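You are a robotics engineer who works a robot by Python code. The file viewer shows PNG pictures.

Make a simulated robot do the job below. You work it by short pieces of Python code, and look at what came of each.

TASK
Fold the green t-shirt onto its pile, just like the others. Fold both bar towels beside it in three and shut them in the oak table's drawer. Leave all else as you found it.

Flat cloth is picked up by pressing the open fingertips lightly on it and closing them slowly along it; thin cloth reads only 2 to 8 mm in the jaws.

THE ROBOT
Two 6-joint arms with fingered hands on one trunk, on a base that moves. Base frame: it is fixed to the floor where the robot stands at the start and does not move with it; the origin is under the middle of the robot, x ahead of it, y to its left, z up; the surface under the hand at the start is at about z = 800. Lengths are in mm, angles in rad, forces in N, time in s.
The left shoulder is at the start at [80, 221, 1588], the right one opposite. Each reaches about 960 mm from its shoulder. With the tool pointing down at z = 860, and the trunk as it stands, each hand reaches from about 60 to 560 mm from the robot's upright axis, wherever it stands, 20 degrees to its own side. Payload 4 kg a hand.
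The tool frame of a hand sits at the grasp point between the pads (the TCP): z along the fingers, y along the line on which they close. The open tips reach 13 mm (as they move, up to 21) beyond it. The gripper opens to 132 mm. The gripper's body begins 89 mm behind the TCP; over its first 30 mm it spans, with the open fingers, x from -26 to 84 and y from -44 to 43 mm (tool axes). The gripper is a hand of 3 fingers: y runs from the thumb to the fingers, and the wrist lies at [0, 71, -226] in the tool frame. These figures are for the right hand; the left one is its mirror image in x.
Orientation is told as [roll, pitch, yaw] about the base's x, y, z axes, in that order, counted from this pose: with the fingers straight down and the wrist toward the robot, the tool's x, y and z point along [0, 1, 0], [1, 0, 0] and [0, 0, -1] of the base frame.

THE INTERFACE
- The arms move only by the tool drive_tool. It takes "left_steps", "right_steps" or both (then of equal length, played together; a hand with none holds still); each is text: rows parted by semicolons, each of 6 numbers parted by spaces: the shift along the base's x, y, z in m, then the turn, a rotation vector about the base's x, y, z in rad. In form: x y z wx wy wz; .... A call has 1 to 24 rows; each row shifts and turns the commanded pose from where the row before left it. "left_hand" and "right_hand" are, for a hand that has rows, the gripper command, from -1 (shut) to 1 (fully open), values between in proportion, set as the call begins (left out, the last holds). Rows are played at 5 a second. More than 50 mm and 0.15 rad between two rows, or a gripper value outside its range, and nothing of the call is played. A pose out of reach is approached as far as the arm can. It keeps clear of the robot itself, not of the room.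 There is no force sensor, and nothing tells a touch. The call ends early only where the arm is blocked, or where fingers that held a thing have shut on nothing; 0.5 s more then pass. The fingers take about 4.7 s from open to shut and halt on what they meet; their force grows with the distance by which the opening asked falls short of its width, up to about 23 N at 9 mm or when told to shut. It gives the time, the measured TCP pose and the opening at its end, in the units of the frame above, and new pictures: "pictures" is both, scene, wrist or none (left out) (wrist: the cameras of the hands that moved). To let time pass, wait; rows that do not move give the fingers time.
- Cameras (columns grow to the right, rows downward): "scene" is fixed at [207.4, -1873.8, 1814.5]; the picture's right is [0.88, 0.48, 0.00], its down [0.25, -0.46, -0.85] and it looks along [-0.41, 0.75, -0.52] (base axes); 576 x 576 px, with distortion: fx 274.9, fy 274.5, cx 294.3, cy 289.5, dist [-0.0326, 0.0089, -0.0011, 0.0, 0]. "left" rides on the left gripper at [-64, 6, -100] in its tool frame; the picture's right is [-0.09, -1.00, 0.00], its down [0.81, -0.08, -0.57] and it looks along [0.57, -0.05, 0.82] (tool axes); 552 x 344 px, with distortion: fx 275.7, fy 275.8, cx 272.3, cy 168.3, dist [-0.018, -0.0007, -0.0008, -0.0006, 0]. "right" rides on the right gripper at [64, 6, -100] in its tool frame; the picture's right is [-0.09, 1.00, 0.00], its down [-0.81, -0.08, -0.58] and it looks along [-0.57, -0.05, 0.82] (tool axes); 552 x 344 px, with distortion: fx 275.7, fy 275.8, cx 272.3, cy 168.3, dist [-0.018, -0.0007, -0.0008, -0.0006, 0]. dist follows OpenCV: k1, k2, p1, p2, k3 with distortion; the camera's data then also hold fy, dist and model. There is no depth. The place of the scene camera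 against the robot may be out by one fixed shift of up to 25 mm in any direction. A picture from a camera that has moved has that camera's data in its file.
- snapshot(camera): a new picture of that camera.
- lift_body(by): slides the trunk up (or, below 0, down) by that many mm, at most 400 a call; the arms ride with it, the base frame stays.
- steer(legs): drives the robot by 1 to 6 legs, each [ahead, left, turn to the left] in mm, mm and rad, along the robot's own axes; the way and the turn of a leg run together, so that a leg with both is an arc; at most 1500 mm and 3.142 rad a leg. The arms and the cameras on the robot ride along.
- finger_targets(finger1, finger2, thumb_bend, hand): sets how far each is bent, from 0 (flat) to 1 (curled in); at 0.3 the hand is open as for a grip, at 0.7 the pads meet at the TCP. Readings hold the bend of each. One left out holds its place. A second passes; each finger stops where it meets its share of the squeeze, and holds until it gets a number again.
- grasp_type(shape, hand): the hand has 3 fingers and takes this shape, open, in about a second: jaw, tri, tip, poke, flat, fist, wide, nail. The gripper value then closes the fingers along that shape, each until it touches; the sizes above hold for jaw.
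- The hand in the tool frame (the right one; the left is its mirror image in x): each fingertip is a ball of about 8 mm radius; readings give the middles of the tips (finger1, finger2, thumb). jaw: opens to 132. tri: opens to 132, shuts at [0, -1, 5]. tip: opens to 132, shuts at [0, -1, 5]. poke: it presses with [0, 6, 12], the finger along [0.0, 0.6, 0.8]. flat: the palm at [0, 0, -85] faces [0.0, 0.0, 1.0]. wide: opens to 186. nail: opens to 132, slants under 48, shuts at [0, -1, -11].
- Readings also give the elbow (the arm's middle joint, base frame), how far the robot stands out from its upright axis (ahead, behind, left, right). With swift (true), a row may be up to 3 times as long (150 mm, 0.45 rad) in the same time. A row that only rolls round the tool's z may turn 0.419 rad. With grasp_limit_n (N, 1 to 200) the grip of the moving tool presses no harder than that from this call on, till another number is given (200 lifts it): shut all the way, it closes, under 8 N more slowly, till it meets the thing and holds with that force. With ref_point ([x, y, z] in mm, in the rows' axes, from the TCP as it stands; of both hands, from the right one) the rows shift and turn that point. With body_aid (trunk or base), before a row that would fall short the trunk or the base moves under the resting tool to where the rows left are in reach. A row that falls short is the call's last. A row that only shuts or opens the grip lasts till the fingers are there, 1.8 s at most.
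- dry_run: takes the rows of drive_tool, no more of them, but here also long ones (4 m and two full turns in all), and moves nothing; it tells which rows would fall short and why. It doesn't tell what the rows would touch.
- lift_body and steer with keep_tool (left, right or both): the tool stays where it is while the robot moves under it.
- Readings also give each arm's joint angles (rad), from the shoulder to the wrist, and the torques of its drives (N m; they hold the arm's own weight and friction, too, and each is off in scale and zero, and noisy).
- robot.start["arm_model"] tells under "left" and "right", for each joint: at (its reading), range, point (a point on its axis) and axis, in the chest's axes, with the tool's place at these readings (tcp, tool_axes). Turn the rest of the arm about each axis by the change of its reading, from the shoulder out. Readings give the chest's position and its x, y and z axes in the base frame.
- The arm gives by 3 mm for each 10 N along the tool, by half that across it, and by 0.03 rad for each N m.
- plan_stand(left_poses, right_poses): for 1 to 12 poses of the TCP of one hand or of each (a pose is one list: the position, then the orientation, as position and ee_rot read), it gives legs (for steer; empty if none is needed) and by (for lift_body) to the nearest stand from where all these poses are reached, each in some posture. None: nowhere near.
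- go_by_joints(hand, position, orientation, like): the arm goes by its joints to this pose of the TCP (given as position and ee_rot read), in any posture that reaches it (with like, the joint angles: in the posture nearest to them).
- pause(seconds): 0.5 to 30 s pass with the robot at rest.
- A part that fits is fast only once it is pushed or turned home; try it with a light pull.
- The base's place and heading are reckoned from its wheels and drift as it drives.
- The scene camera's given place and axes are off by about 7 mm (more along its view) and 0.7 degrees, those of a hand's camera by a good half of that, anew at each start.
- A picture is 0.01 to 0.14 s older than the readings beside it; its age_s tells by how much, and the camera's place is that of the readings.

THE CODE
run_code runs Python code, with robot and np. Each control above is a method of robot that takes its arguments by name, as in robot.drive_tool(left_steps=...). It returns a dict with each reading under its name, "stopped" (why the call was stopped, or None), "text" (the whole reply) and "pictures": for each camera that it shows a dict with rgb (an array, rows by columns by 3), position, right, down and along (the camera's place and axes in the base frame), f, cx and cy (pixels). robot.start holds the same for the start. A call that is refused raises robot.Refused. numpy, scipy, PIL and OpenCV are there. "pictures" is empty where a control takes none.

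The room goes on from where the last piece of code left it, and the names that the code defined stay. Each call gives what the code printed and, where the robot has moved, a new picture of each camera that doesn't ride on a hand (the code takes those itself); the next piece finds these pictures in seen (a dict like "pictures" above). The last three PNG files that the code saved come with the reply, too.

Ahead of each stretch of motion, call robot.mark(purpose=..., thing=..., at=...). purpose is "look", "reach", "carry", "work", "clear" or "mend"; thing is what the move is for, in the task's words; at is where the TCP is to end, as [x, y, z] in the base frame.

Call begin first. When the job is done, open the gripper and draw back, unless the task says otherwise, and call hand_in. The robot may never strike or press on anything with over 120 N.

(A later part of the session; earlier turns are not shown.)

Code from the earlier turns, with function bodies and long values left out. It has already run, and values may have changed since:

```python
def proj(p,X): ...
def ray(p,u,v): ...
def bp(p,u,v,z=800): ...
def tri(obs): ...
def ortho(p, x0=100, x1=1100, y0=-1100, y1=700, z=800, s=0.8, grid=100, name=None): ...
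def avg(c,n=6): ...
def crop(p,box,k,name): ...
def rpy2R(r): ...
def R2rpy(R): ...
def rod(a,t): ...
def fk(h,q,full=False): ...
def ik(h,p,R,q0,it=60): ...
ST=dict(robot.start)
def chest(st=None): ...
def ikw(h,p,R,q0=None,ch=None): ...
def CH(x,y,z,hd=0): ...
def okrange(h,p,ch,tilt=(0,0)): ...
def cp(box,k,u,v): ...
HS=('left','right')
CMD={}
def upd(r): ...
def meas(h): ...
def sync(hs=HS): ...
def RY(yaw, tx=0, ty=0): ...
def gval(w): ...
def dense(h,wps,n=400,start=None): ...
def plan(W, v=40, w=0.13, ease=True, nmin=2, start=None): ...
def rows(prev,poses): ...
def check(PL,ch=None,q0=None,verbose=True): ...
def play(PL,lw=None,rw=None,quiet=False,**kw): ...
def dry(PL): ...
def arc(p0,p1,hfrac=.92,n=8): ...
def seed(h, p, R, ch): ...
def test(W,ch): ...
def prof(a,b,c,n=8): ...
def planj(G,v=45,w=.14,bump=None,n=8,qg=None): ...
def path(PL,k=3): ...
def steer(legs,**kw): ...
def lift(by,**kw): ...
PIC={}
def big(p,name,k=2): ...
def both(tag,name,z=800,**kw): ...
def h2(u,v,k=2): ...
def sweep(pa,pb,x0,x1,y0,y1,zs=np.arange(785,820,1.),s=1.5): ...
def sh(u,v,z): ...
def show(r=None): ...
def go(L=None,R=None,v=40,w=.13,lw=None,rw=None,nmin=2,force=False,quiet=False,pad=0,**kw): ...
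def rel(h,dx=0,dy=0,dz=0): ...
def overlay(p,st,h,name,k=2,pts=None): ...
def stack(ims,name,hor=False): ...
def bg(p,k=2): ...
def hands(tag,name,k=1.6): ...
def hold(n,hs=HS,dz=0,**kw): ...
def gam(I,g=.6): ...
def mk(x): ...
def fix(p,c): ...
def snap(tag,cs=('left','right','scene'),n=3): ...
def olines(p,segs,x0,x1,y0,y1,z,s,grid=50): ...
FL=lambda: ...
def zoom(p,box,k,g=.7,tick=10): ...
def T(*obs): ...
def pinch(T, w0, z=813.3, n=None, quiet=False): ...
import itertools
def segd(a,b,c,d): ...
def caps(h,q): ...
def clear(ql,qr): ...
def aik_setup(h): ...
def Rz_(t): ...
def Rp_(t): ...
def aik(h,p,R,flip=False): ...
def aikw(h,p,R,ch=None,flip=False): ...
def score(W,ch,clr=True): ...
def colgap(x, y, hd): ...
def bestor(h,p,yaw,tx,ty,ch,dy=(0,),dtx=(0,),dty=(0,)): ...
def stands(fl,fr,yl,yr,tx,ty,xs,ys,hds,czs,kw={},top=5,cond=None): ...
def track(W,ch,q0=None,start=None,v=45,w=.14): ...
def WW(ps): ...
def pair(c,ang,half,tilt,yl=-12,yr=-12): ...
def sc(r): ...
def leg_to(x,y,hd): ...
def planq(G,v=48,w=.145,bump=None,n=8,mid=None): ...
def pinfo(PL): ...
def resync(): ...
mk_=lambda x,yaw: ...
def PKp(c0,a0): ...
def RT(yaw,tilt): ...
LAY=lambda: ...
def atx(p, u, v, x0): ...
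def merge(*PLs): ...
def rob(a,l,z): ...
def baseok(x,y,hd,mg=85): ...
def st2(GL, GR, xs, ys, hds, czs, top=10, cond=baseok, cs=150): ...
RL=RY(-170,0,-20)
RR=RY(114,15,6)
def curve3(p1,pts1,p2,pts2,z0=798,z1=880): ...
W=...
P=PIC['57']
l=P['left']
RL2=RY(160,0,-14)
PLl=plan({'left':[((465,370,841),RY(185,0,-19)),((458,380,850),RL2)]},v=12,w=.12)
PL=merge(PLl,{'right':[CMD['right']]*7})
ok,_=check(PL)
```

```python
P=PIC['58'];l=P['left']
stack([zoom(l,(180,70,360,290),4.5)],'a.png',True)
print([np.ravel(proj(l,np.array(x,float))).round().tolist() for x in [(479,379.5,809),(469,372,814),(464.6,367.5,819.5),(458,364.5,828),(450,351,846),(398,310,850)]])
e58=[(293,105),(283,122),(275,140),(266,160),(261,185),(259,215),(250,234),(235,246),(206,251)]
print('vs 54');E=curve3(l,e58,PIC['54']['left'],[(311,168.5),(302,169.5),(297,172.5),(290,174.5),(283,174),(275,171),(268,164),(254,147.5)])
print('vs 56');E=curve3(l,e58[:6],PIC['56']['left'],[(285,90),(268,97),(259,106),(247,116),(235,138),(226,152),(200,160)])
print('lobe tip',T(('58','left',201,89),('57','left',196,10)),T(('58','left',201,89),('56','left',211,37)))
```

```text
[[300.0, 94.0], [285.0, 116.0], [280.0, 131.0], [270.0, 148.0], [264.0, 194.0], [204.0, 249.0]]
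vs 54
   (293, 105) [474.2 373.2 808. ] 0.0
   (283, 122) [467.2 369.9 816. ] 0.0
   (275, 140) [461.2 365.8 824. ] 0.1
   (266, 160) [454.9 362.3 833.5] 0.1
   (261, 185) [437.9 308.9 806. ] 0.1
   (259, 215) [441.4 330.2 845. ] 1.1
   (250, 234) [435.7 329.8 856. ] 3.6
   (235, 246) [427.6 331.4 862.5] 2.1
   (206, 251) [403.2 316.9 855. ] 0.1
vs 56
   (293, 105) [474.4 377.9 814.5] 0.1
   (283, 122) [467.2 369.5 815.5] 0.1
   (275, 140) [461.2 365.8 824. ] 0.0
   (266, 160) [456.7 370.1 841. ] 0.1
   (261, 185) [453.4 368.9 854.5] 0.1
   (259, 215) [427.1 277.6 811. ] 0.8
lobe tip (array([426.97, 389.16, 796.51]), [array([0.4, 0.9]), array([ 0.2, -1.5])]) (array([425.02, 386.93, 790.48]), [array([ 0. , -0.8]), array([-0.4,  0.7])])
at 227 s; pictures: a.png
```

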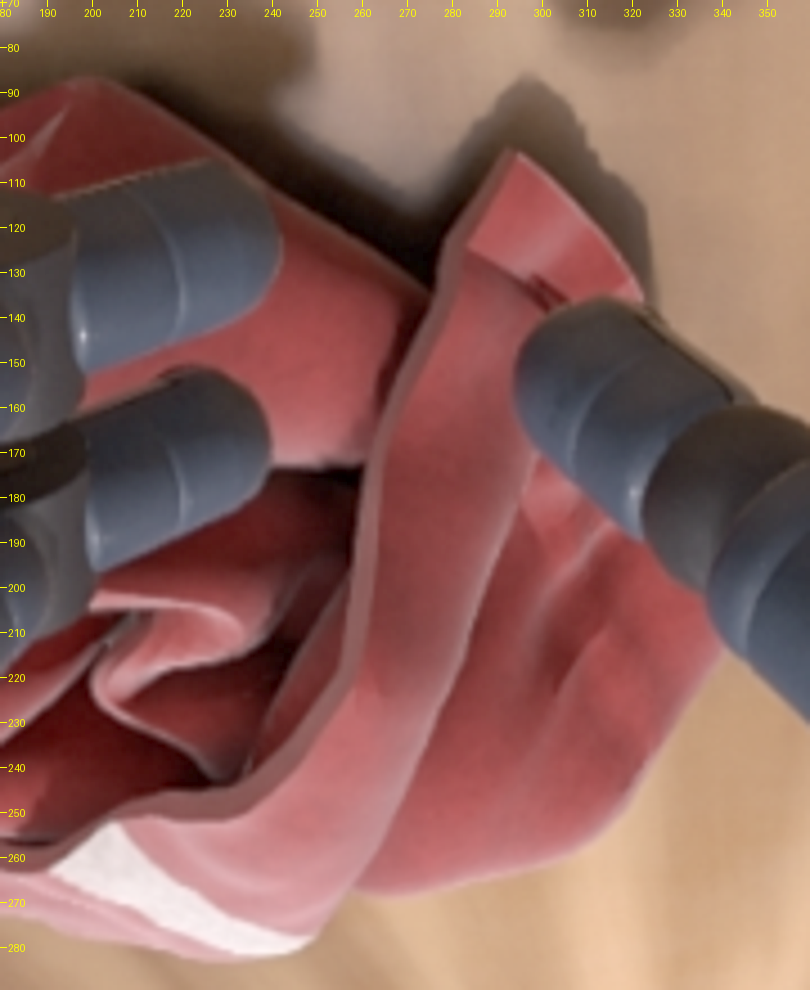

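```python
RL3=RY(157,0,-7)
robot.mark(purpose='reach',thing='red bar towel',at=[459,355,832])
go(L=[((455,367,839),RY(158,0,-10)),((458,355,832),RL3)],v=11)
snap('59',cs=('left',));big(PIC['59']['left'],'h.png',2.4)
```

```text
left [457.9 355.1 832.4] err [-0.1  0.1  0.4] rot 0.004 w 24.0 tipz [817.9 820.5 821.9] tq [0.28, 4.37, -0.06, 8.44, 0.61, -0.12, -0.02]
  right [280.5 232.5 826.8] err [ 0.5 -0.5 -0.2] rot 0.004 w 0.0 tipz [810.3 816.5 815.6] tq [0.58, 11.76, -0.24, 5.6, -0.41, -0.39, 0.19]
  t 228.7 stopped None base [51.1, 90.3, 0.007] chest [50.2, 88.4, 1582.7]
at 229 s; pictures: scene, h.png
```

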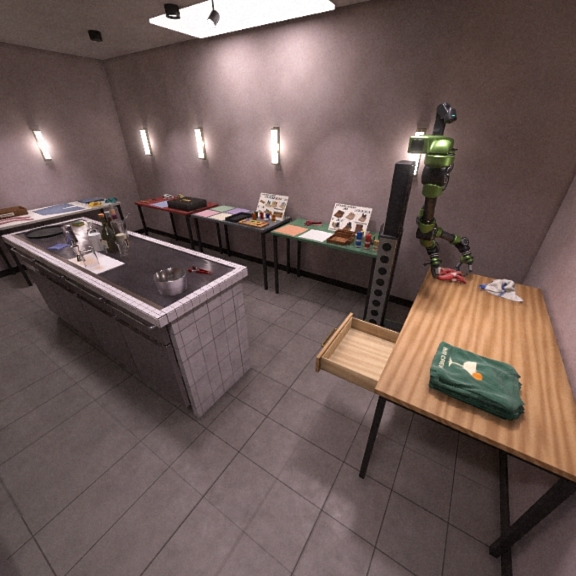

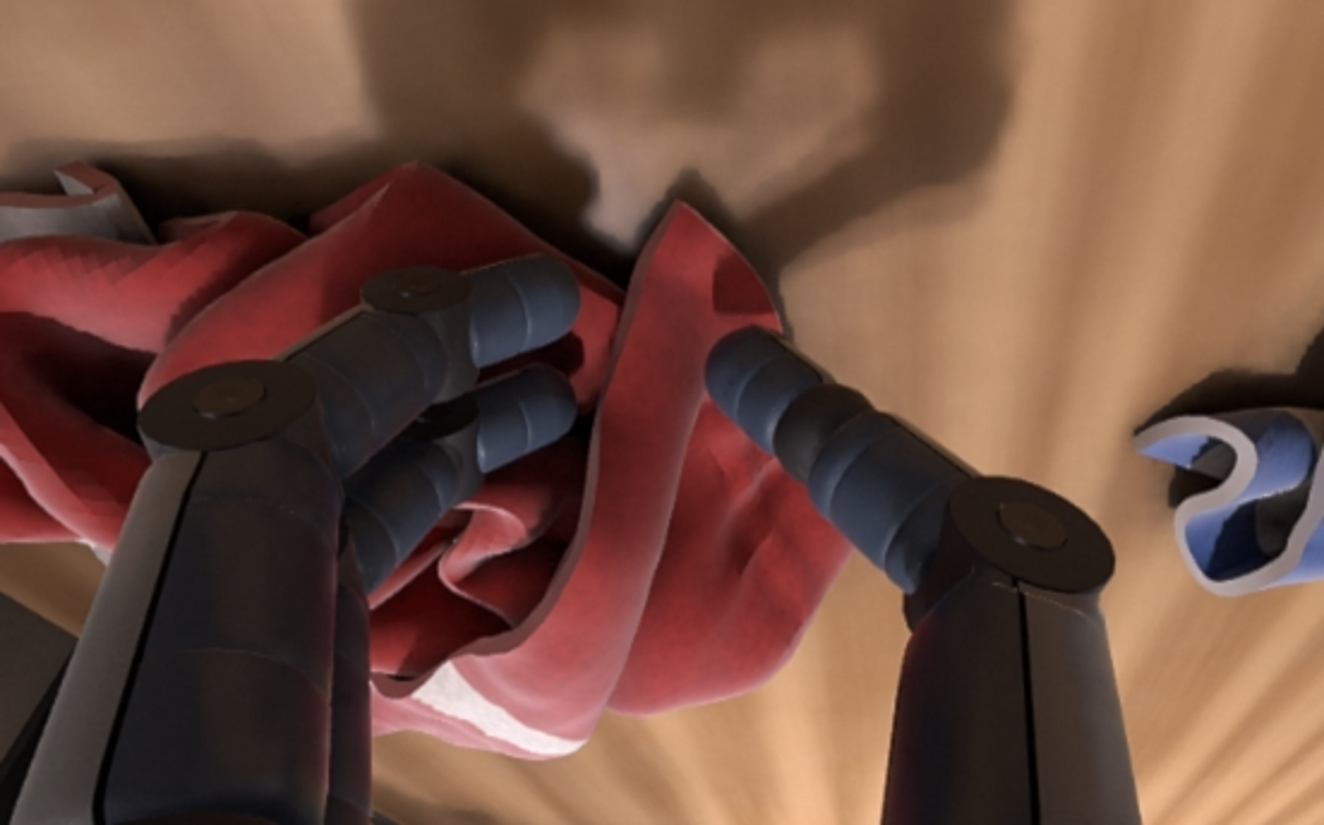

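```python
p0=CMD['left'][0].copy()
PL={'left':[(p0+np.array(d,float),RL3) for d in [(1,-1,-2),(2,-2,-3),(3,-3,-4),(4,-3,-4),(4,-3,-4),(4,-3,-4),(4,-3,-4)]]}
play(PL,lw=0,quiet=True)
robot.mark(purpose='work',thing='red bar towel',at=[460,352,880])
go(L=rel('left',0,0,50),R=rel('right',0,0,50),v=20)
snap('60');hands('60','h.png',2)
print(ST['left_fingertips'],ST['right_fingertips'])
```

```text
left [461.6 351.8 870. ] err [-0.4 -0.2 -8. ] rot 0.003 w 0.0 tipz [856.8 857.2 858.3] tq [0.55, 3.8, -0.31, 9.42, 0.4, -0.06, 0.11]
  right [280.1 232.4 864.4] err [  0.1  -0.6 -12.6] rot 0.004 w 0.0 tipz [847.9 854.1 853.2] tq [0.5, 10.82, 0.22, 5.6, -0.52, -0.41, 0.19]
  t 231.7 stopped None base [51.1, 90.3, 0.007] chest [49.9, 88.2, 1582.6]
[[-11.5, -0.2, 3.9], [12.0, 4.4, 6.0], [0.5, -5.4, 4.0]] [[12.0, 2.1, 5.4], [-11.6, 7.2, 5.6], [-0.4, -8.5, 3.5]]
at 232 s; pictures: scene, h.png
```

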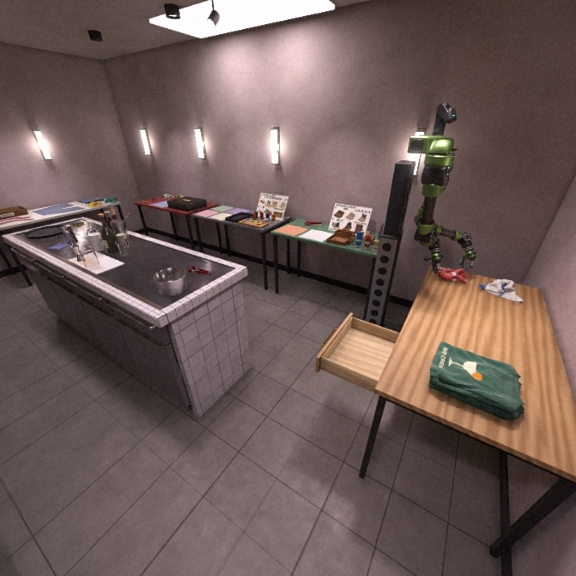

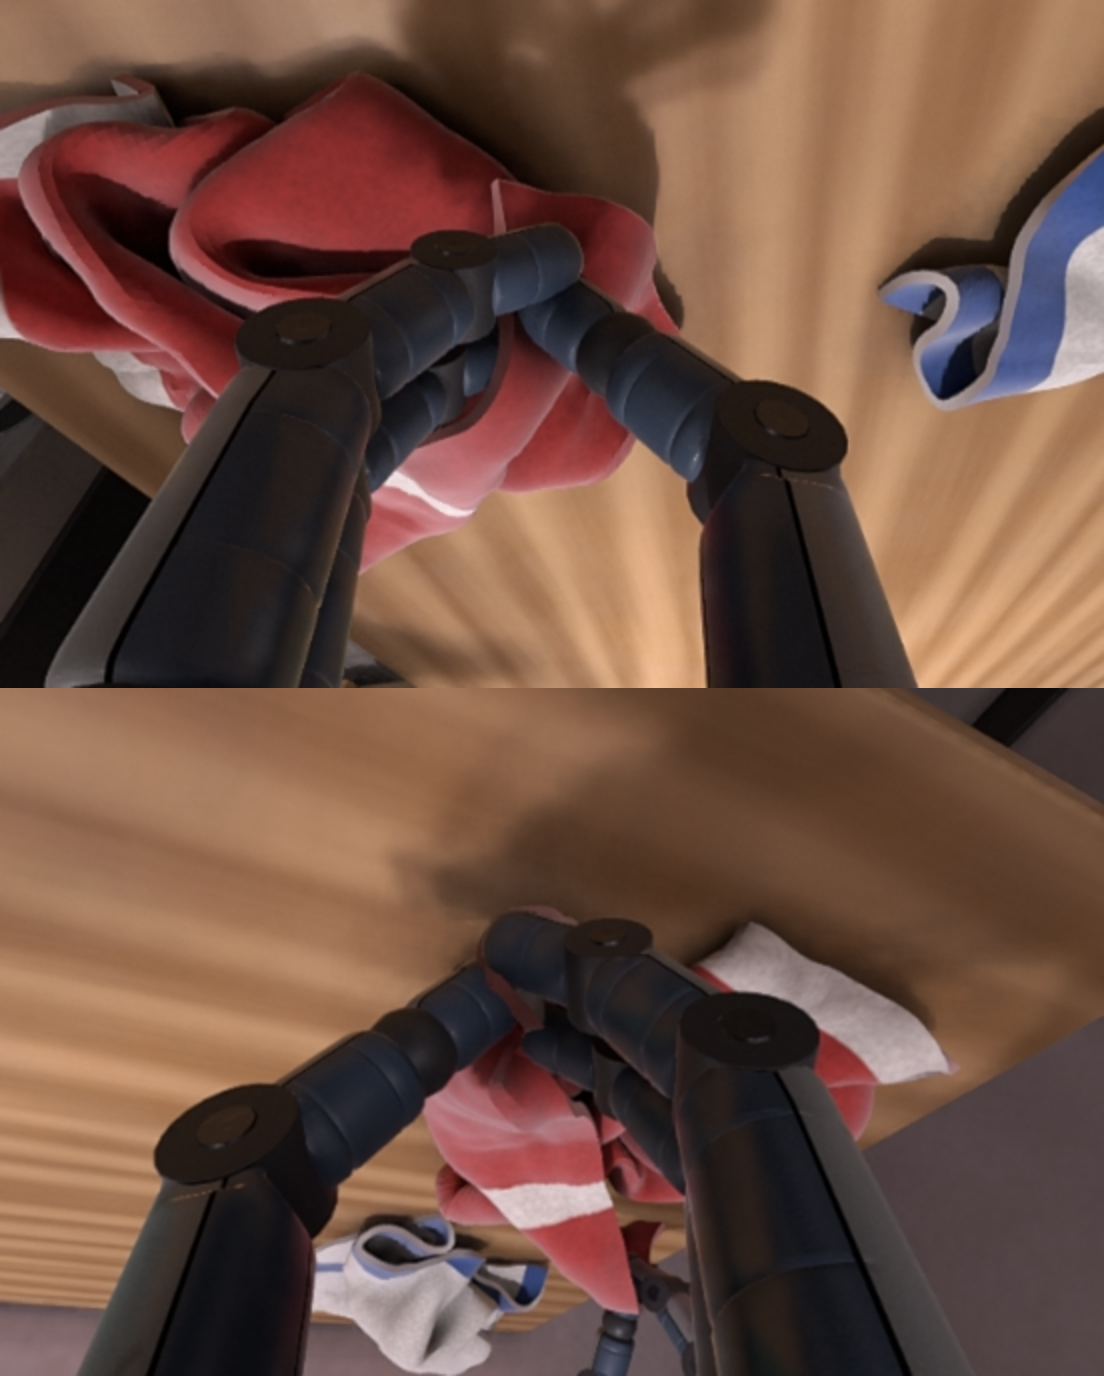

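```python
print([l for l in ST['text'].split('\n') if 'reach' in l or 'short' in l or 'elbow' in l or 'joint angles' in l])
r0=robot.dry_run(left_steps='0 0 0 0 0 0',right_steps='0 0 0 0 0 0');print(r0['text'])
for h in HS:
    p,R=meas(h);print(h,[(p+R@np.array(t)).round(1).tolist() for t in ST[h+'_fingertips']])
```

```text
['left_joint angles: [0.347, -0.201, 0.0, 1.538, 0.716, -0.935, 2.11]', 'left_elbow: [92.0, 295.0, 1208.0]', 'right_joint angles: [-1.412, 0.155, 0.0, 1.117, -0.571, -1.768, -0.44]', 'right_elbow: [144.0, -39.0, 1218.0]', 'right hand out of reach, approached as far as the arm can: row 3 (row 3: the arm would meet the other arm; short by 4.0 mm and 0.0 rad)']
every row is in reach
left fingertips at the last pose, as now bent (base frame): [[468.0, 362.0, 864.0], [453.0, 342.0, 866.0], [467.0, 350.0, 866.0]]
right fingertips at the last pose, as now bent (base frame): [[270.0, 230.0, 856.0], [289.0, 244.0, 862.0], [284.0, 226.0, 861.0]]
left [[466.3, 361.7, 864.8], [452.8, 341.8, 865.2], [466.4, 348.7, 866.3]]
right [[270.1, 230.2, 855.9], [288.8, 244.1, 862.1], [284.8, 225.2, 861.2]]
at 232 s; pictures: scene
```

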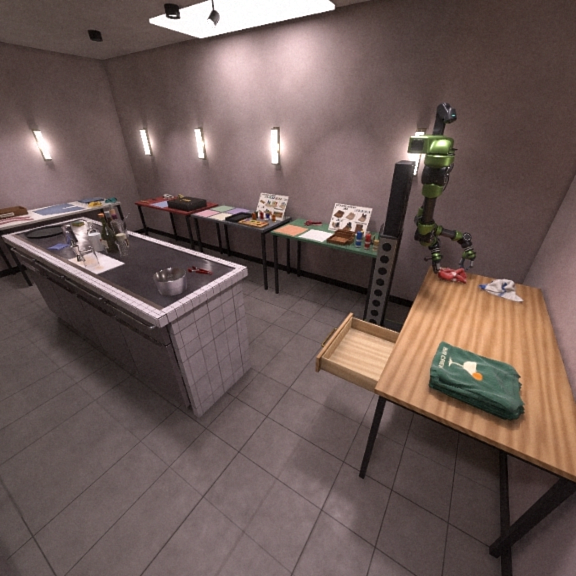

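```python
sync()
def pr(c,ang,half,tx,yl=165,yr=165,tyl=0,tyr=0):
    Z=Rz_(np.radians(ang));c=np.array(c,float)
    return (c+Z@[0,half,0],Z@RY(yl,tx,tyl)),(c-Z@[0,half,0],Z@RY(yr,tx,tyr))
for c in [(420,230,1050),(450,200,1200),(480,170,1310),(560,170,1310)]:
    for tx in (0,15,30,45,60):
        a,b=pr(c,0,118,tx,165,165);A=aikw('left',*a);B=aikw('right',*b)
        print(c,tx,round(A[1],2),round(B[1],2),round(clear(A[0],B[0])),A[0].round(1),B[0].round(1))
```

```text
(420, 230, 1050) 0 0.34 0.47 134 [ 0.2 -0.4  0.   2.2  0.3 -1.2  2.6] [-0.9 -0.1  0.   2.  -0.6 -1.5 -2.1]
(420, 230, 1050) 15 0.31 0.58 130 [ 0.3 -0.6  0.   2.3  0.5 -0.9  2.4] [-1.  -0.2  0.   2.  -0.9 -1.4 -1.9]
(420, 230, 1050) 30 0.33 0.63 121 [ 0.4 -0.7  0.   2.2  1.  -0.7  1.8] [-1.1 -0.3  0.   1.9 -1.2 -1.4 -1.6]
(420, 230, 1050) 45 0.17 0.59 109 [ 0.6 -0.7  0.   2.1  1.7 -0.7  1.1] [-1.2 -0.3  0.   1.8 -1.5 -1.4 -1.4]
(420, 230, 1050) 60 0.08 0.47 101 [ 0.7 -0.7  0.   1.9  2.1 -1.   0.7] [-1.3 -0.3  0.   1.6 -1.7 -1.5 -1.1]
(450, 200, 1200) 0 0.07 0.15 140 [ 0.1 -0.1  0.   2.5  0.2 -1.7  2.9] [-0.7  0.1  0.   2.3 -0.6 -1.9 -2.5]
(450, 200, 1200) 15 -0.02 0.24 140 [ 0.1 -0.3  0.   2.6  0.3 -1.3  2.8] [-0.9 -0.   0.   2.3 -0.8 -1.6 -2.3]
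(450, 200, 1200) 30 -0.02 0.24 138 [ 0.2 -0.6  0.   2.6  0.4 -0.9  2.6] [-1.  -0.2  0.   2.3 -1.1 -1.5 -2.1]
(450, 200, 1200) 45 0.06 0.3 135 [ 0.2 -0.7  0.   2.5  0.9 -0.5  2.1] [-1.1 -0.3  0.   2.3 -1.4 -1.3 -1.8]
(450, 200, 1200) 60 0.15 0.43 134 [ 0.3 -0.8  0.   2.4  2.  -0.5  1. ] [-1.2 -0.4  0.   2.1 -1.7 -1.3 -1.5]
(480, 170, 1310) 0 -0.08 -0.09 140 [-0.   0.3  0.   2.5  0.2 -2.1  3. ] [-0.6  0.4  0.   2.3 -0.6 -2.1 -2.7]
(480, 170, 1310) 15 -0.11 0.11 140 [-0.   0.1  0.   2.7  0.2 -1.8  3. ] [-0.7  0.2  0.   2.5 -0.7 -1.9 -2.7]
(480, 170, 1310) 30 -0.19 0.04 140 [-0.  -0.2  0.   2.8  0.1 -1.3  2.9] [-0.8  0.   0.   2.5 -0.9 -1.6 -2.5]
(480, 170, 1310) 45 -0.18 0.05 140 [-0.  -0.5  0.   2.7  0.2 -0.8  2.8] [-0.9 -0.2  0.   2.5 -1.2 -1.3 -2.2]
(480, 170, 1310) 60 -0.08 0.14 141 [-0.  -0.7  0.   2.6  0.5 -0.3  2.4] [-1.  -0.3  0.   2.4 -1.5 -1.2 -1.9]
(560, 170, 1310) 0 -0.02 0.03 140 [-0.   0.4  0.   2.3  0.2 -2.   3. ] [-0.5  0.5  0.   2.1 -0.5 -2.  -2.7]
(560, 170, 1310) 15 0.03 0.25 140 [-0.   0.2  0.   2.4  0.2 -1.7  3. ] [-0.6  0.3  0.   2.3 -0.6 -1.8 -2.7]
(560, 170, 1310) 30 0.02 0.22 140 [-0.   0.   0.   2.5  0.2 -1.3  2.9] [-0.6  0.2  0.   2.3 -0.8 -1.5 -2.5]
(560, 170, 1310) 45 0.0 0.2 140 [-0.  -0.2  0.   2.6  0.2 -0.9  2.8] [-0.7 -0.   0.   2.4 -1.  -1.2 -2.3]
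(560, 170, 1310) 60 0.07 0.26 140 [-0.  -0.4  0.   2.5  0.4 -0.4  2.6] [-0.8 -0.2  0.   2.3 -1.3 -1.  -1.9]
at 232 s; pictures: none, as the robot has not moved
```

```python
out=[]
for cx,cy,ang,tx in itertools.product((430,470,510),(200,250,300),(-40,-25,-10),(10,20,30,40)):
    a,b=pr((cx,cy,1320),ang,118,tx,168,165);A=aikw('left',*a);B=aikw('right',*b);c=clear(A[0],B[0])
    out.append((round(min(A[1],B[1],c/200),2),round(A[1],2),round(B[1],2),round(c),cx,cy,ang,tx,A[0][6].round(1),B[0][6].round(1)))
out.sort(reverse=True)
for o in out[:12]: print([float(x) for x in o])
print(ST['right_joint angles'])
for yw in (114,130,150,165): print(yw,aikw('right',(330,180,950),RY(yw,15))[0])
```

```text
[0.15, 0.15, 0.17, 64.0, 510.0, 250.0, -25.0, 40.0, 2.4, -2.2]
[0.13, 0.23, 0.13, 41.0, 510.0, 300.0, -25.0, 40.0, 2.3, -2.1]
[0.11, 0.11, 0.13, 117.0, 510.0, 300.0, -10.0, 20.0, 2.7, -2.4]
[0.1, 0.11, 0.1, 110.0, 510.0, 200.0, -25.0, 30.0, 2.6, -2.3]
[0.09, 0.09, 0.2, 93.0, 510.0, 200.0, -25.0, 40.0, 2.5, -2.2]
[0.07, 0.16, 0.07, 82.0, 510.0, 250.0, -25.0, 30.0, 2.5, -2.3]
[0.06, 0.14, 0.07, 12.0, 470.0, 300.0, -25.0, 40.0, 2.3, -2.1]
[0.06, 0.06, 0.25, 99.0, 510.0, 300.0, -10.0, 30.0, 2.6, -2.3]
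[0.05, 0.23, 0.05, 58.0, 510.0, 300.0, -25.0, 30.0, 2.5, -2.2]
[0.05, 0.05, 0.37, 83.0, 510.0, 300.0, -10.0, 40.0, 2.5, -2.2]
[0.05, 0.05, 0.13, 129.0, 510.0, 250.0, -10.0, 20.0, 2.8, -2.5]
[0.05, 0.05, 0.1, 36.0, 470.0, 250.0, -25.0, 40.0, 2.4, -2.2]
[-1.412, 0.155, 0.0, 1.117, -0.571, -1.768, -0.44]
114 [-1.26  0.04  0.    1.5  -0.72 -1.99 -0.78]
130 [-1.29 -0.    0.    1.53 -0.83 -1.86 -1.  ]
150 [-1.32 -0.06  0.    1.58 -0.92 -1.68 -1.27]
165 [-1.33 -0.11  0.    1.62 -0.96 -1.51 -1.46]
at 232 s; pictures: none, as the robot has not moved
```

```python
best=[]
for cx,cy,ang,tx in itertools.product((440,470),(220,260),(-30,-20,-10),(0,10,20,30)):
    a,b=pr((cx,cy,1200),ang,116,tx,168,165);A=aikw('left',*a);B=aikw('right',*b);c=clear(A[0],B[0])
    best.append((round(float(min(A[1],B[1],c/200)),2),round(c),cx,cy,ang,tx))
best.sort(reverse=True);print(best[:5])
W={'left':[((470,350,920),RY(157,2,-6)),((485,350,1030),RY(153,8,-3)),pr((465,240,1200),-22,116,18,168,165)[0]],
   'right':[((310,205,915),RY(120,16,6)),((365,160,1028),RY(132,17,2)),pr((465,240,1200),-22,116,18,168,165)[1]]}
PL=plan(W,v=30,w=.1);check(PL);pinfo(PL);dry(PL)
print([round(np.linalg.norm(a[0]-b[0])) for a,b in zip(PL['left'],PL['right'])])
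```

```text
[(0.16, 88, 470, 220, -20, 30), (0.15, 113, 470, 260, -10, 10), (0.14, 71, 470, 260, -20, 30), (0.13, 123, 470, 220, -10, 10), (0.12, 106, 470, 260, -10, 20)]
  left rows 15 worst 0.0mm 0.000rad @12 maxstep 0.08 margin 0.19 (3, 14) q [ 0.36 -0.12  0.    2.38  0.73 -1.51  2.41]
  right rows 15 worst 0.0mm 0.000rad @2 maxstep 0.12 margin 0.04 (5, 14) q [-1.08  0.11  0.    2.11 -1.15 -1.97 -2.02]
clear 9 lowest body {'left': 931, 'right': 923} tcp zmin {'left': 878, 'right': 872} xmax {'left': 508, 'right': 422}
every row is in reach
left fingertips at the last pose, as now bent (base frame): [[518.0, 357.0, 1197.0], [500.0, 340.0, 1192.0], [514.0, 345.0, 1197.0]]
right fingertips at the last pose, as now bent (base frame): [[414.0, 123.0, 1194.0], [425.0, 145.0, 1193.0], [429.0, 127.0, 1199.0]]
[217, 216, 216, 217, 219, 221, 223, 225, 227, 229, 230, 231, 232, 232, 232]
at 232 s; pictures: scene
```

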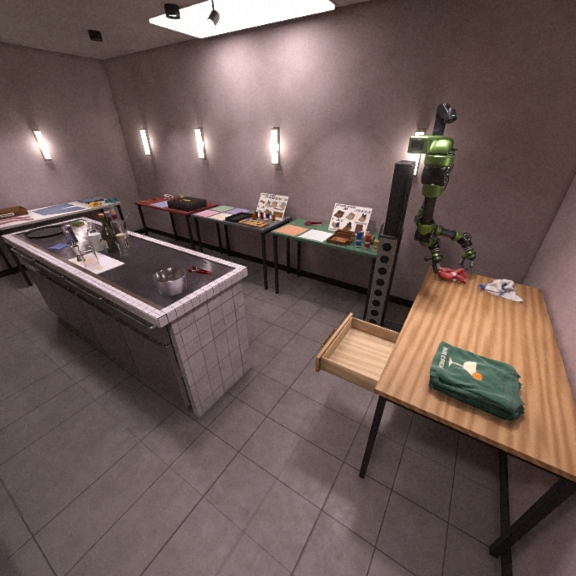

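```python
e=pr((468,250,1200),-10,116,12,168,165)
W={'left':[((468,360,905),RY(159,1,-6)),((480,365,1020),RY(159,5,-3)),e[0]],
   'right':[((318,195,900),RY(122,16,6)),((385,158,1018),RY(138,15,2)),e[1]]}
PL=plan(W,v=28,w=.1);ok,_=check(PL);pinfo(PL)
r0=robot.dry_run(**{h+'_steps':rows(CMD[h],PL[h]) for h in PL});print(r0['text'][:200])
print([round(np.linalg.norm(a[0]-b[0])) for a,b in zip(PL['left'],PL['right'])])
if ok and r0['text'].startswith('every'):
    robot.mark(purpose='work',thing='red bar towel',at=[468,250,1200])
    play(PL)
    snap('61');hands('61','h.png',2);crop(PIC['61']['scene'],(400,170,540,320),6,'c.png')
```

```text
left rows 17 worst 0.0mm 0.000rad @14 maxstep 0.07 margin 0.13 (3, 16) q [ 0.33 -0.13  0.    2.44  0.51 -1.53  2.6 ]
  right rows 17 worst 0.0mm 0.000rad @2 maxstep 0.12 margin 0.16 (5, 16) q [-0.96  0.12  0.    2.14 -0.92 -1.84 -2.18]
clear 10 lowest body {'left': 931, 'right': 923} tcp zmin {'left': 874, 'right': 869} xmax {'left': 488, 'right': 448}
every row is in reach
left fingertips at the last pose, as now bent (base frame): [[495.0, 375.0, 1197.0], [481.0, 355.0, 1193.0], [494.0, 363.0, 1197.0]]
right fingertips at the last pose, as now ben
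[218, 220, 223, 224, 225, 226, 227, 227, 228, 228, 229, 230, 231, 232, 232, 232, 232]
  left [ 488.4  364.2 1200.1] err [ 0.26 -0.04  0.1 ] rot 0.003 w 0.0 tipz [1188.9 1184.8 1189.3] tq [0.51, 5.25, 0.1, 8.07, 0.25, 0.54, 0.0]
  right [ 448.2  135.5 1200.1] err [ 0.34 -0.26  0.1 ] rot 0.003 w 0.0 tipz [1186.5 1185.7 1190.4] tq [0.44, 11.2, 0.02, 5.76, -0.65, 0.31, 0.16]
  t 235.8 stopped None base [51.1, 90.3, 0.007] chest [50.5, 87.9, 1582.6]
at 237 s; pictures: scene, h.png, c.png
```

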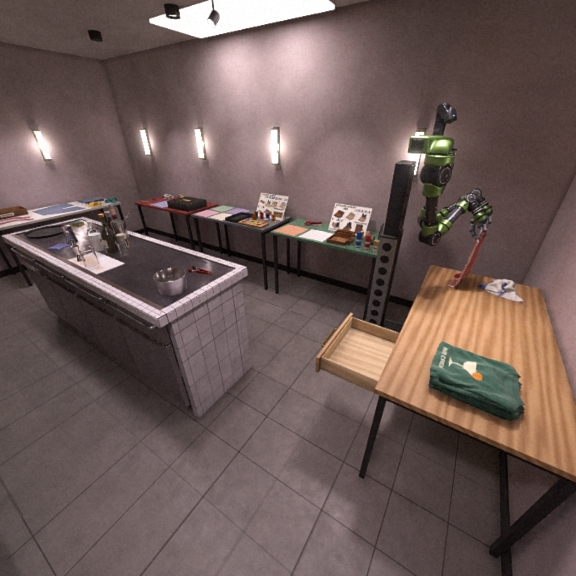

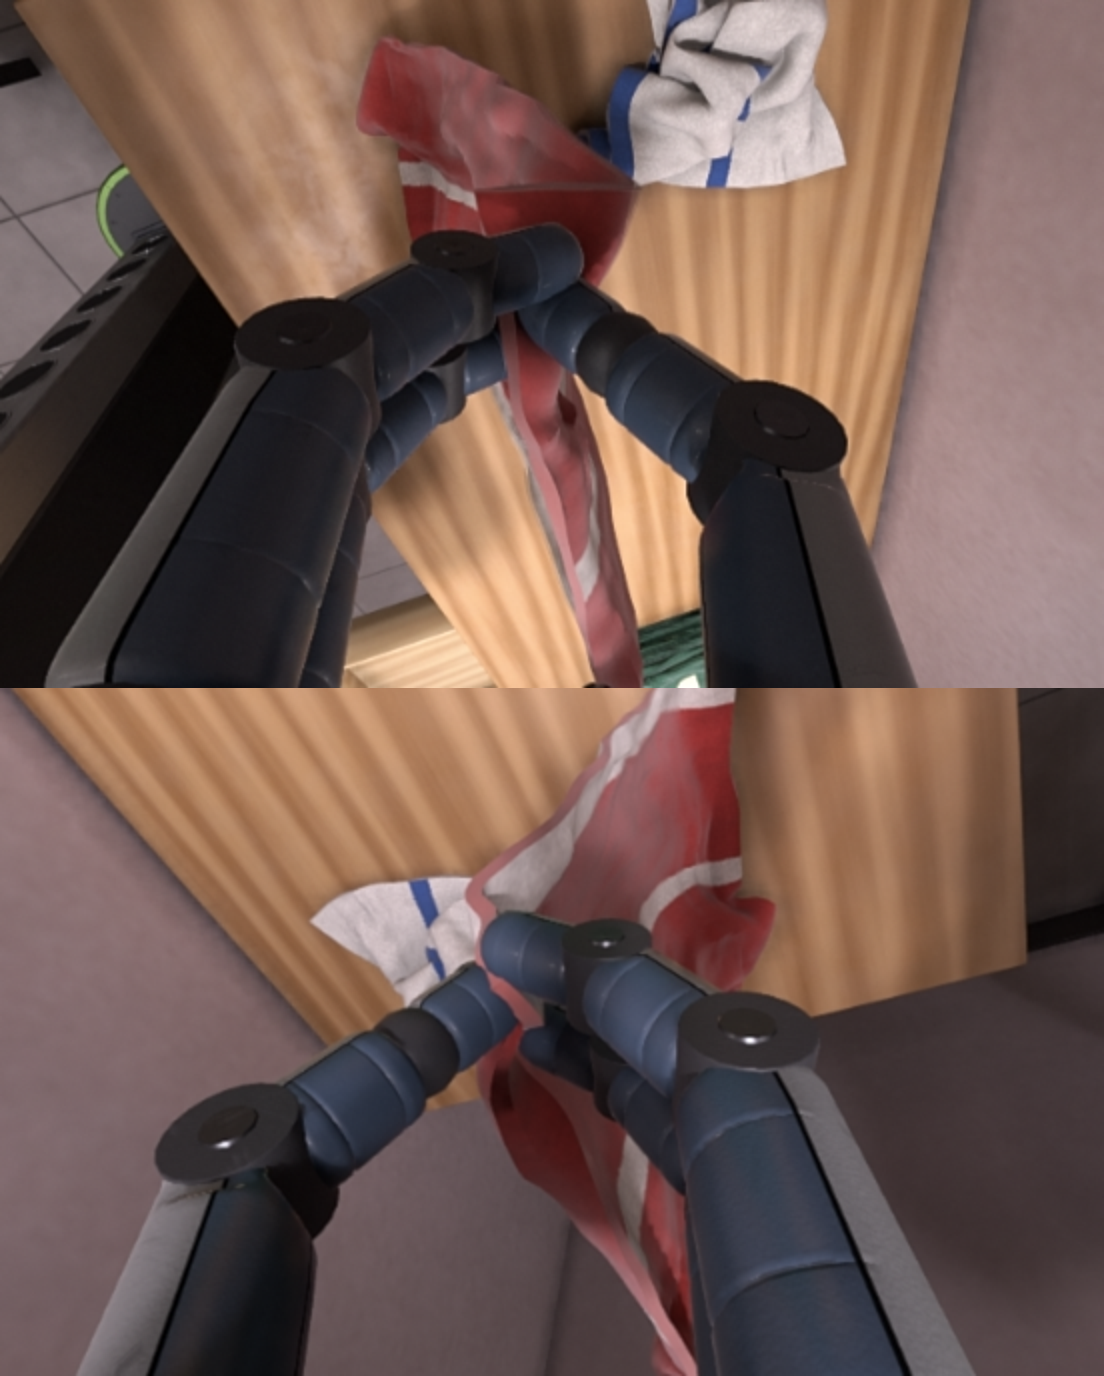

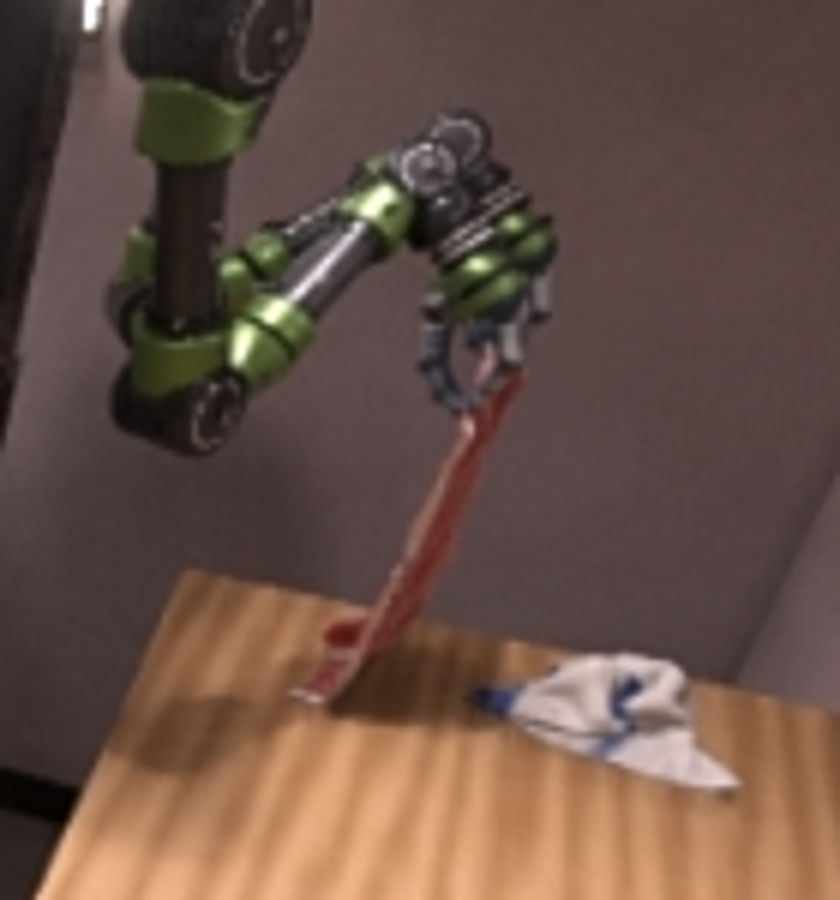

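```python
def seqcheck(seq,ch,lab=''):
    s=''
    for a,b in seq:
        A=aikw('left',*a,ch);B=aikw('right',*b,ch);s+=' (%.2f %.2f %d)'%(A[1],B[1],clear(A[0],B[0]))
    print(lab,s)
cy=-50
for bx,by in [(110,-190),(110,-230),(150,-210)]:
  for cz in (1583,1500):
    seq=[pr((740,cy,1310),-2.7,116,20,168,170),pr((700,cy,1240),-2.7,116,15,168,170),pr((450,cy,1020),-2.7,116,5,168,170),pr((370,cy,950),-2.7,116,0,168,170),pr((520,cy,825),-2.7,116,-5,168,170),pr((680,cy,815),-2.7,125,0,168,170),pr((520,cy,950),-2.7,125,0,168,170),pr((370,cy,825),-2.7,125,8,168,170)]
    seqcheck(seq,CH(bx,by,cz,0),str((bx,by,cz)))
```

```text
(110, -190, 1583)  (0.15 0.42 136) (0.18 0.49 136) (0.36 0.55 126) (0.29 0.54 117) (0.50 0.64 134) (0.20 -0.15 155) (0.46 0.78 148) (0.18 0.59 125)
(110, -190, 1500)  (0.09 0.31 138) (0.11 0.34 137) (0.13 0.36 127) (0.22 0.35 115) (0.40 0.84 133) (0.44 0.45 152) (0.36 0.58 148) (0.18 0.59 114)
(110, -230, 1583)  (0.20 0.48 134) (0.25 0.51 132) (0.38 0.50 107) (0.39 0.50 87) (0.55 0.47 128) (0.15 -0.29 155) (0.60 0.74 137) (0.32 0.55 98)
(110, -230, 1500)  (0.13 0.37 135) (0.16 0.35 134) (0.16 0.32 109) (0.24 0.31 83) (0.55 0.81 125) (0.56 0.29 148) (0.49 0.55 136) (0.32 0.55 78)
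(150, -210, 1583)  (0.17 0.45 135) (0.21 0.45 134) (0.31 0.45 107) (0.18 0.44 77) (0.53 0.72 130) (0.36 -0.00 151) (0.60 0.71 138) (0.12 0.42 85)
(150, -210, 1500)  (0.09 0.30 137) (0.13 0.28 135) (0.08 0.27 108) (0.18 0.25 70) (0.53 0.77 127) (0.51 0.61 150) (0.40 0.51 138) (0.12 0.42 57)
at 237 s; pictures: none, as the robot has not moved
```

```python
robot.mark(purpose='work',thing='red bar towel',at=[730,-50,1310])
steer([leg_to(125,-210,0)])
cy=-50
W=WW([pr((620,cy,1290),-6,116,17,168,168),pr((725,cy,1310),-2.7,116,20,168,170)])
PL=plan(W,v=28,w=.1);ok,_=check(PL);pinfo(PL)
if ok:
    play(PL)
    snap('62');hands('62','h.png',2);crop(PIC['62']['scene'],(426,190,576,350),6,'c.png')
```

```text
left [ 566.4   63.9 1199.6] err [0. 0. 0.] rot 0.000 w 0.0 tipz [1188.3 1184.3 1188.8] tq [0.61, 4.6, -0.12, 7.79, 0.32, 0.66, -0.03]
  right [ 524.5 -164.6 1200. ] err [0. 0. 0.] rot 0.000 w 0.0 tipz [1186.4 1185.6 1190.3] tq [0.98, 11.05, 0.08, 5.62, -0.55, 0.42, 0.06]
  t 239.5 stopped None base [126.2, -213.7, 0.008] chest [126.8, -209.9, 1582.6]
  left rows 11 worst 0.0mm 0.000rad @10 maxstep 0.06 margin 0.10 (3, 2) q [ 0.19  0.35  0.    2.17  0.34 -1.52  2.83]
  right rows 11 worst 0.0mm 0.000rad @3 maxstep 0.07 margin 0.16 (5, 0) q [-0.65  0.49  0.    1.91 -0.68 -1.55 -2.56]
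clear 113 lowest body {'left': 1150, 'right': 1161} tcp zmin {'left': 1208, 'right': 1208} xmax {'left': 730, 'right': 720}
  left [ 731.    65.5 1309.5] err [ 0.54 -0.37 -0.5 ] rot 0.005 w 0.0 tipz [1298.8 1293.5 1300.1] tq [0.65, 10.07, -0.36, 7.42, 0.15, 1.01, -0.09]
  right [ 719.9 -166.5 1309.5] err [ 0.36 -0.63 -0.5 ] rot 0.005 w 0.0 tipz [1295.7 1294.5 1299.9] tq [0.59, 16.67, -0.15, 6.35, -0.36, 0.74, 0.1]
  t 242.5 stopped None base [126.2, -213.6, 0.008] chest [128.9, -210.4, 1582.6]
at 244 s; pictures: scene, h.png, c.png
```

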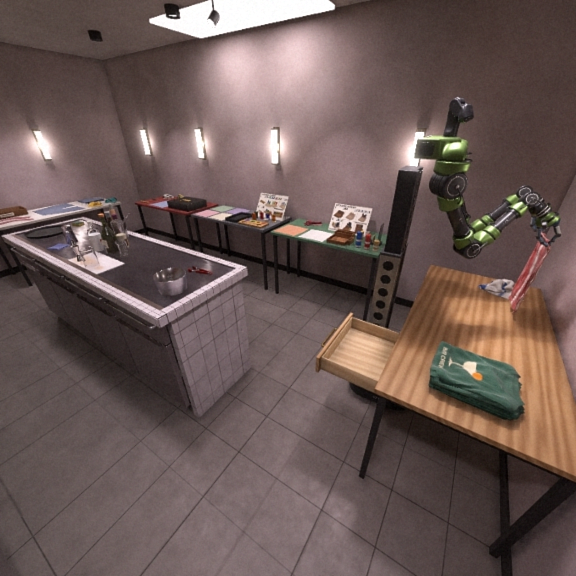

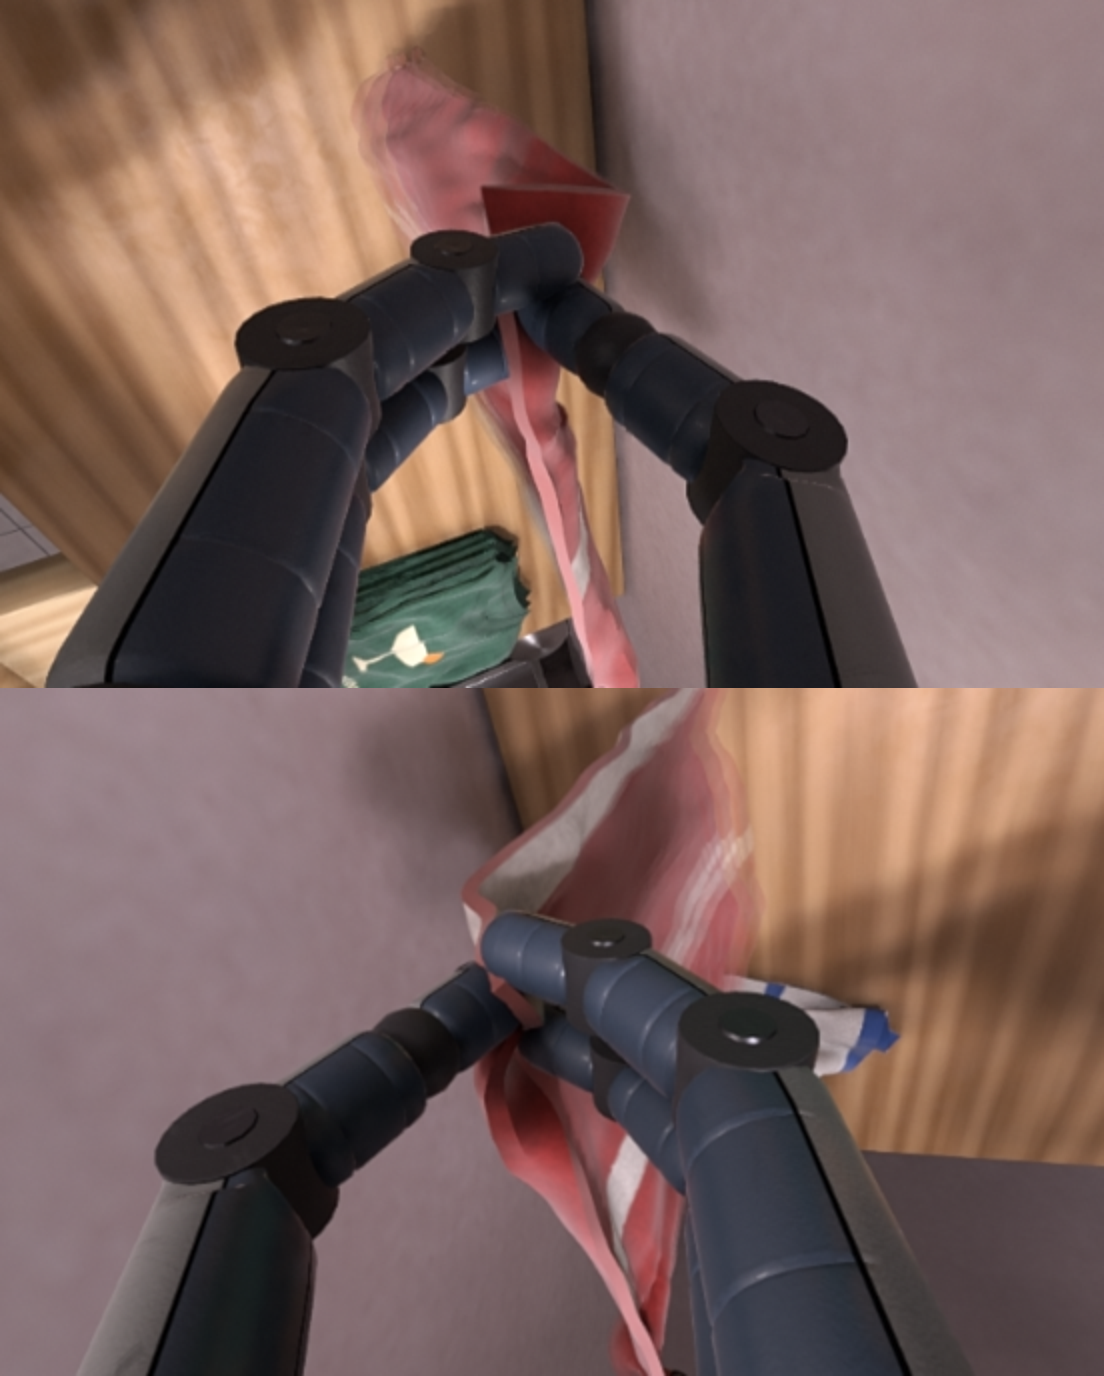

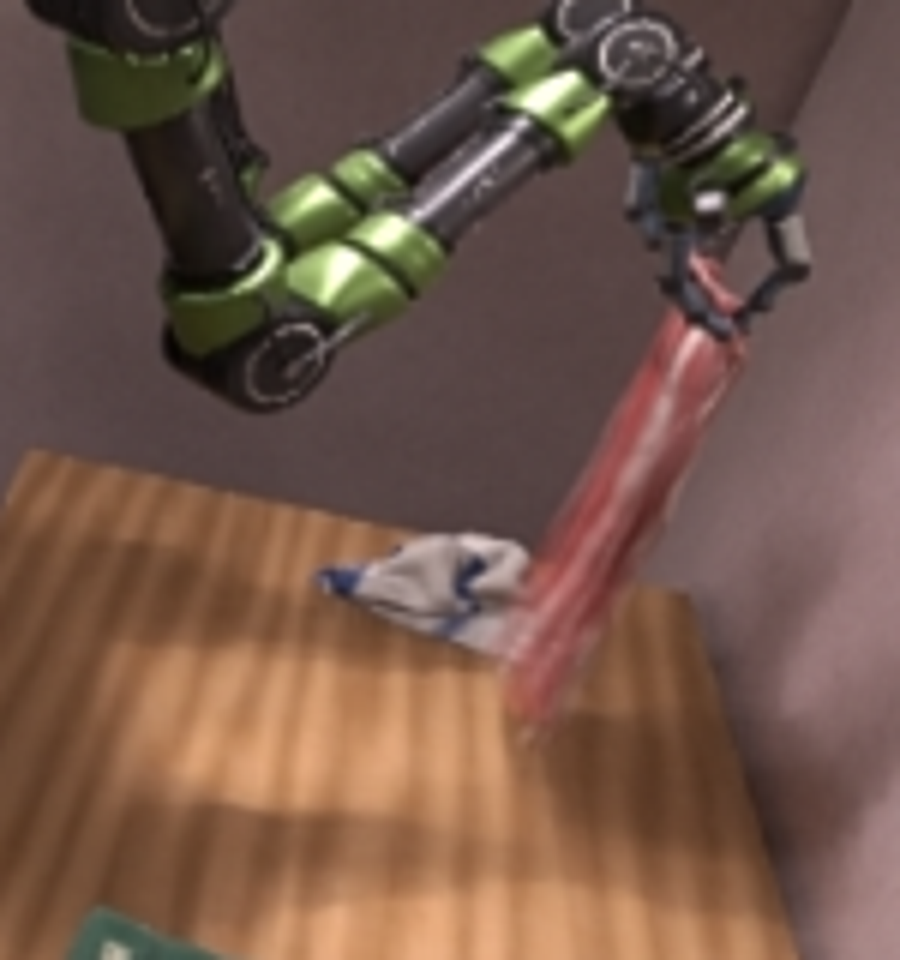

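```python
snap('63',n=1);P=PIC['63']
stack([zoom(P['scene'],(490,225,560,330),8),zoom(P['left'],(150,10,330,130),5)],'a.png',True)
def aty(p,u,v,y0):
    a=np.array(p['position'],float);d=bp(p,u,v,a[2]-100)-a;return (a+(y0-a[1])/d[1]*d).round()
print([aty(P['scene'],514,313,y) for y in (-200,-180,-150)])
```

```text
[array([ 715., -200.,  903.]), array([ 721., -180.,  893.]), array([ 730., -150.,  877.])]
at 246 s; pictures: a.png
```

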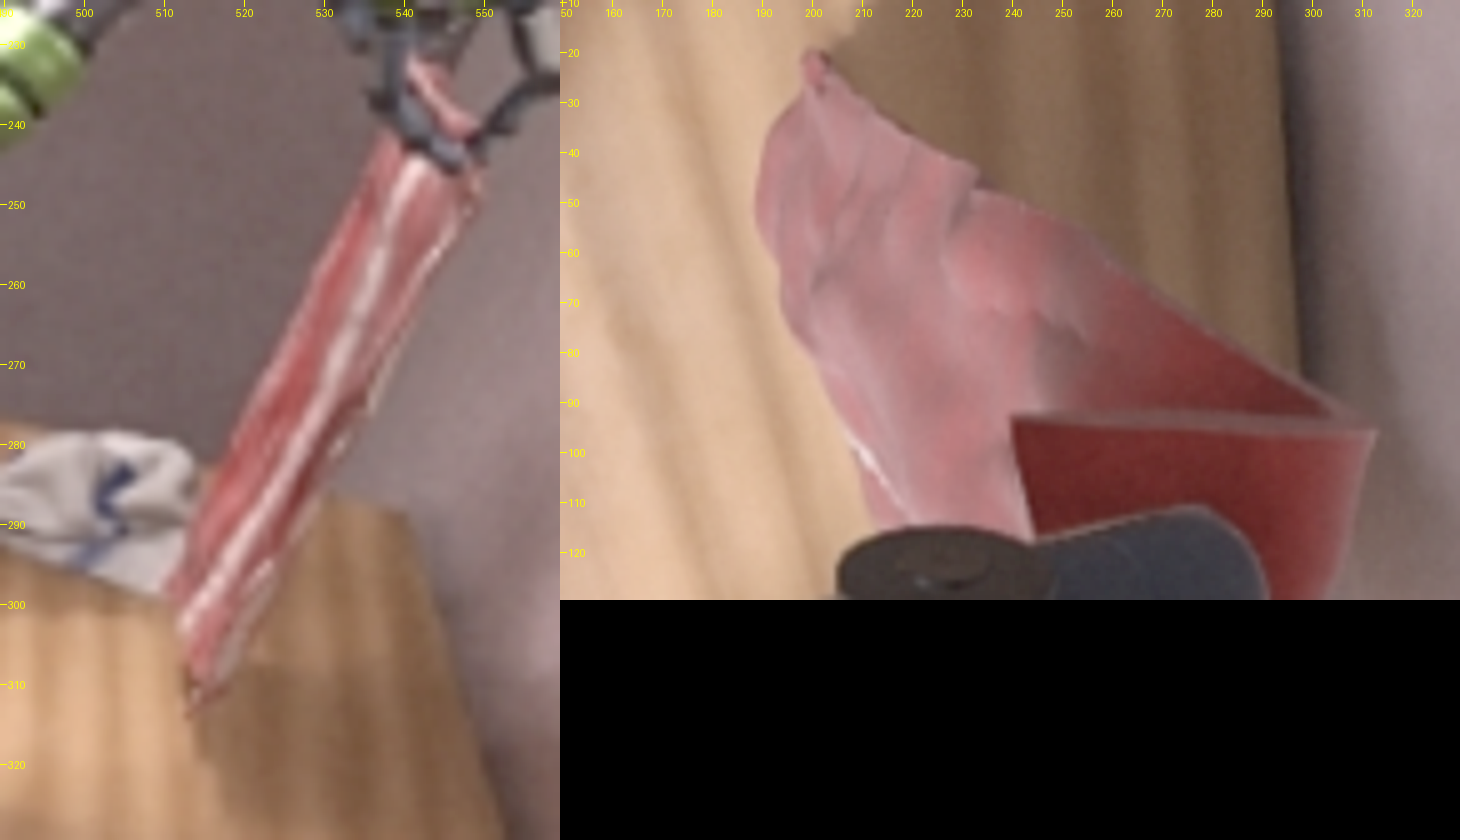

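```python
S=[((742,1262),118,18),((715,1218),119,16),((620,1158),120,12),((490,1050),120,6),((385,968),120,0)]
W=WW([pr((x,cy+(560-x)*.047,z),-2.7,hf,tx,168,170) for (x,z),hf,tx in S])
PL=plan(W,v=28,w=.1);ok,_=check(PL);pinfo(PL)
if ok:
    robot.mark(purpose='work',thing='red bar towel',at=[385,-42,968])
    play(PL)
    snap('64');P=PIC['64'];hands('64','h.png',2);crop(P['scene'],(426,230,556,350),7,'c.png')
    stack([ortho(P[c],330,830,-270,170,803,1.5,50) for c in ('left','right')],'a.png',True)
```

```text
left rows 21 worst 0.0mm 0.000rad @18 maxstep 0.08 margin 0.17 (6, 0) q [ 0.62 -0.64  0.    2.13  0.59 -1.08  2.09]
  right rows 21 worst 0.0mm 0.000rad @18 maxstep 0.06 margin 0.45 (6, 0) q [-1.21 -0.21  0.    1.85 -0.69 -1.54 -1.72]
clear 97 lowest body {'left': 1030, 'right': 1030} tcp zmin {'left': 968, 'right': 968} xmax {'left': 747, 'right': 736}
  left [ 501.1   71.8 1054.8] err [110.45  -6.29  86.8 ] rot 0.109 w 0.0 tipz [1043.2 1040.1 1044.2] tq [0.1, 1.63, -0.36, 10.34, 0.13, 0.42, -0.04]
  right [ 466.6 -166.6 1036.3] err [87.25 -4.96 68.3 ] rot 0.091 w 0.0 tipz [1023.  1022.1 1024.7] tq [1.15, 6.34, -0.2, 7.31, -0.51, 0.16, 0.01]
  t 249.7 stopped None base [126.2, -213.6, 0.008] chest [126.4, -211.2, 1582.7]
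at 250 s; pictures: scene, h.png, c.png, a.png
```

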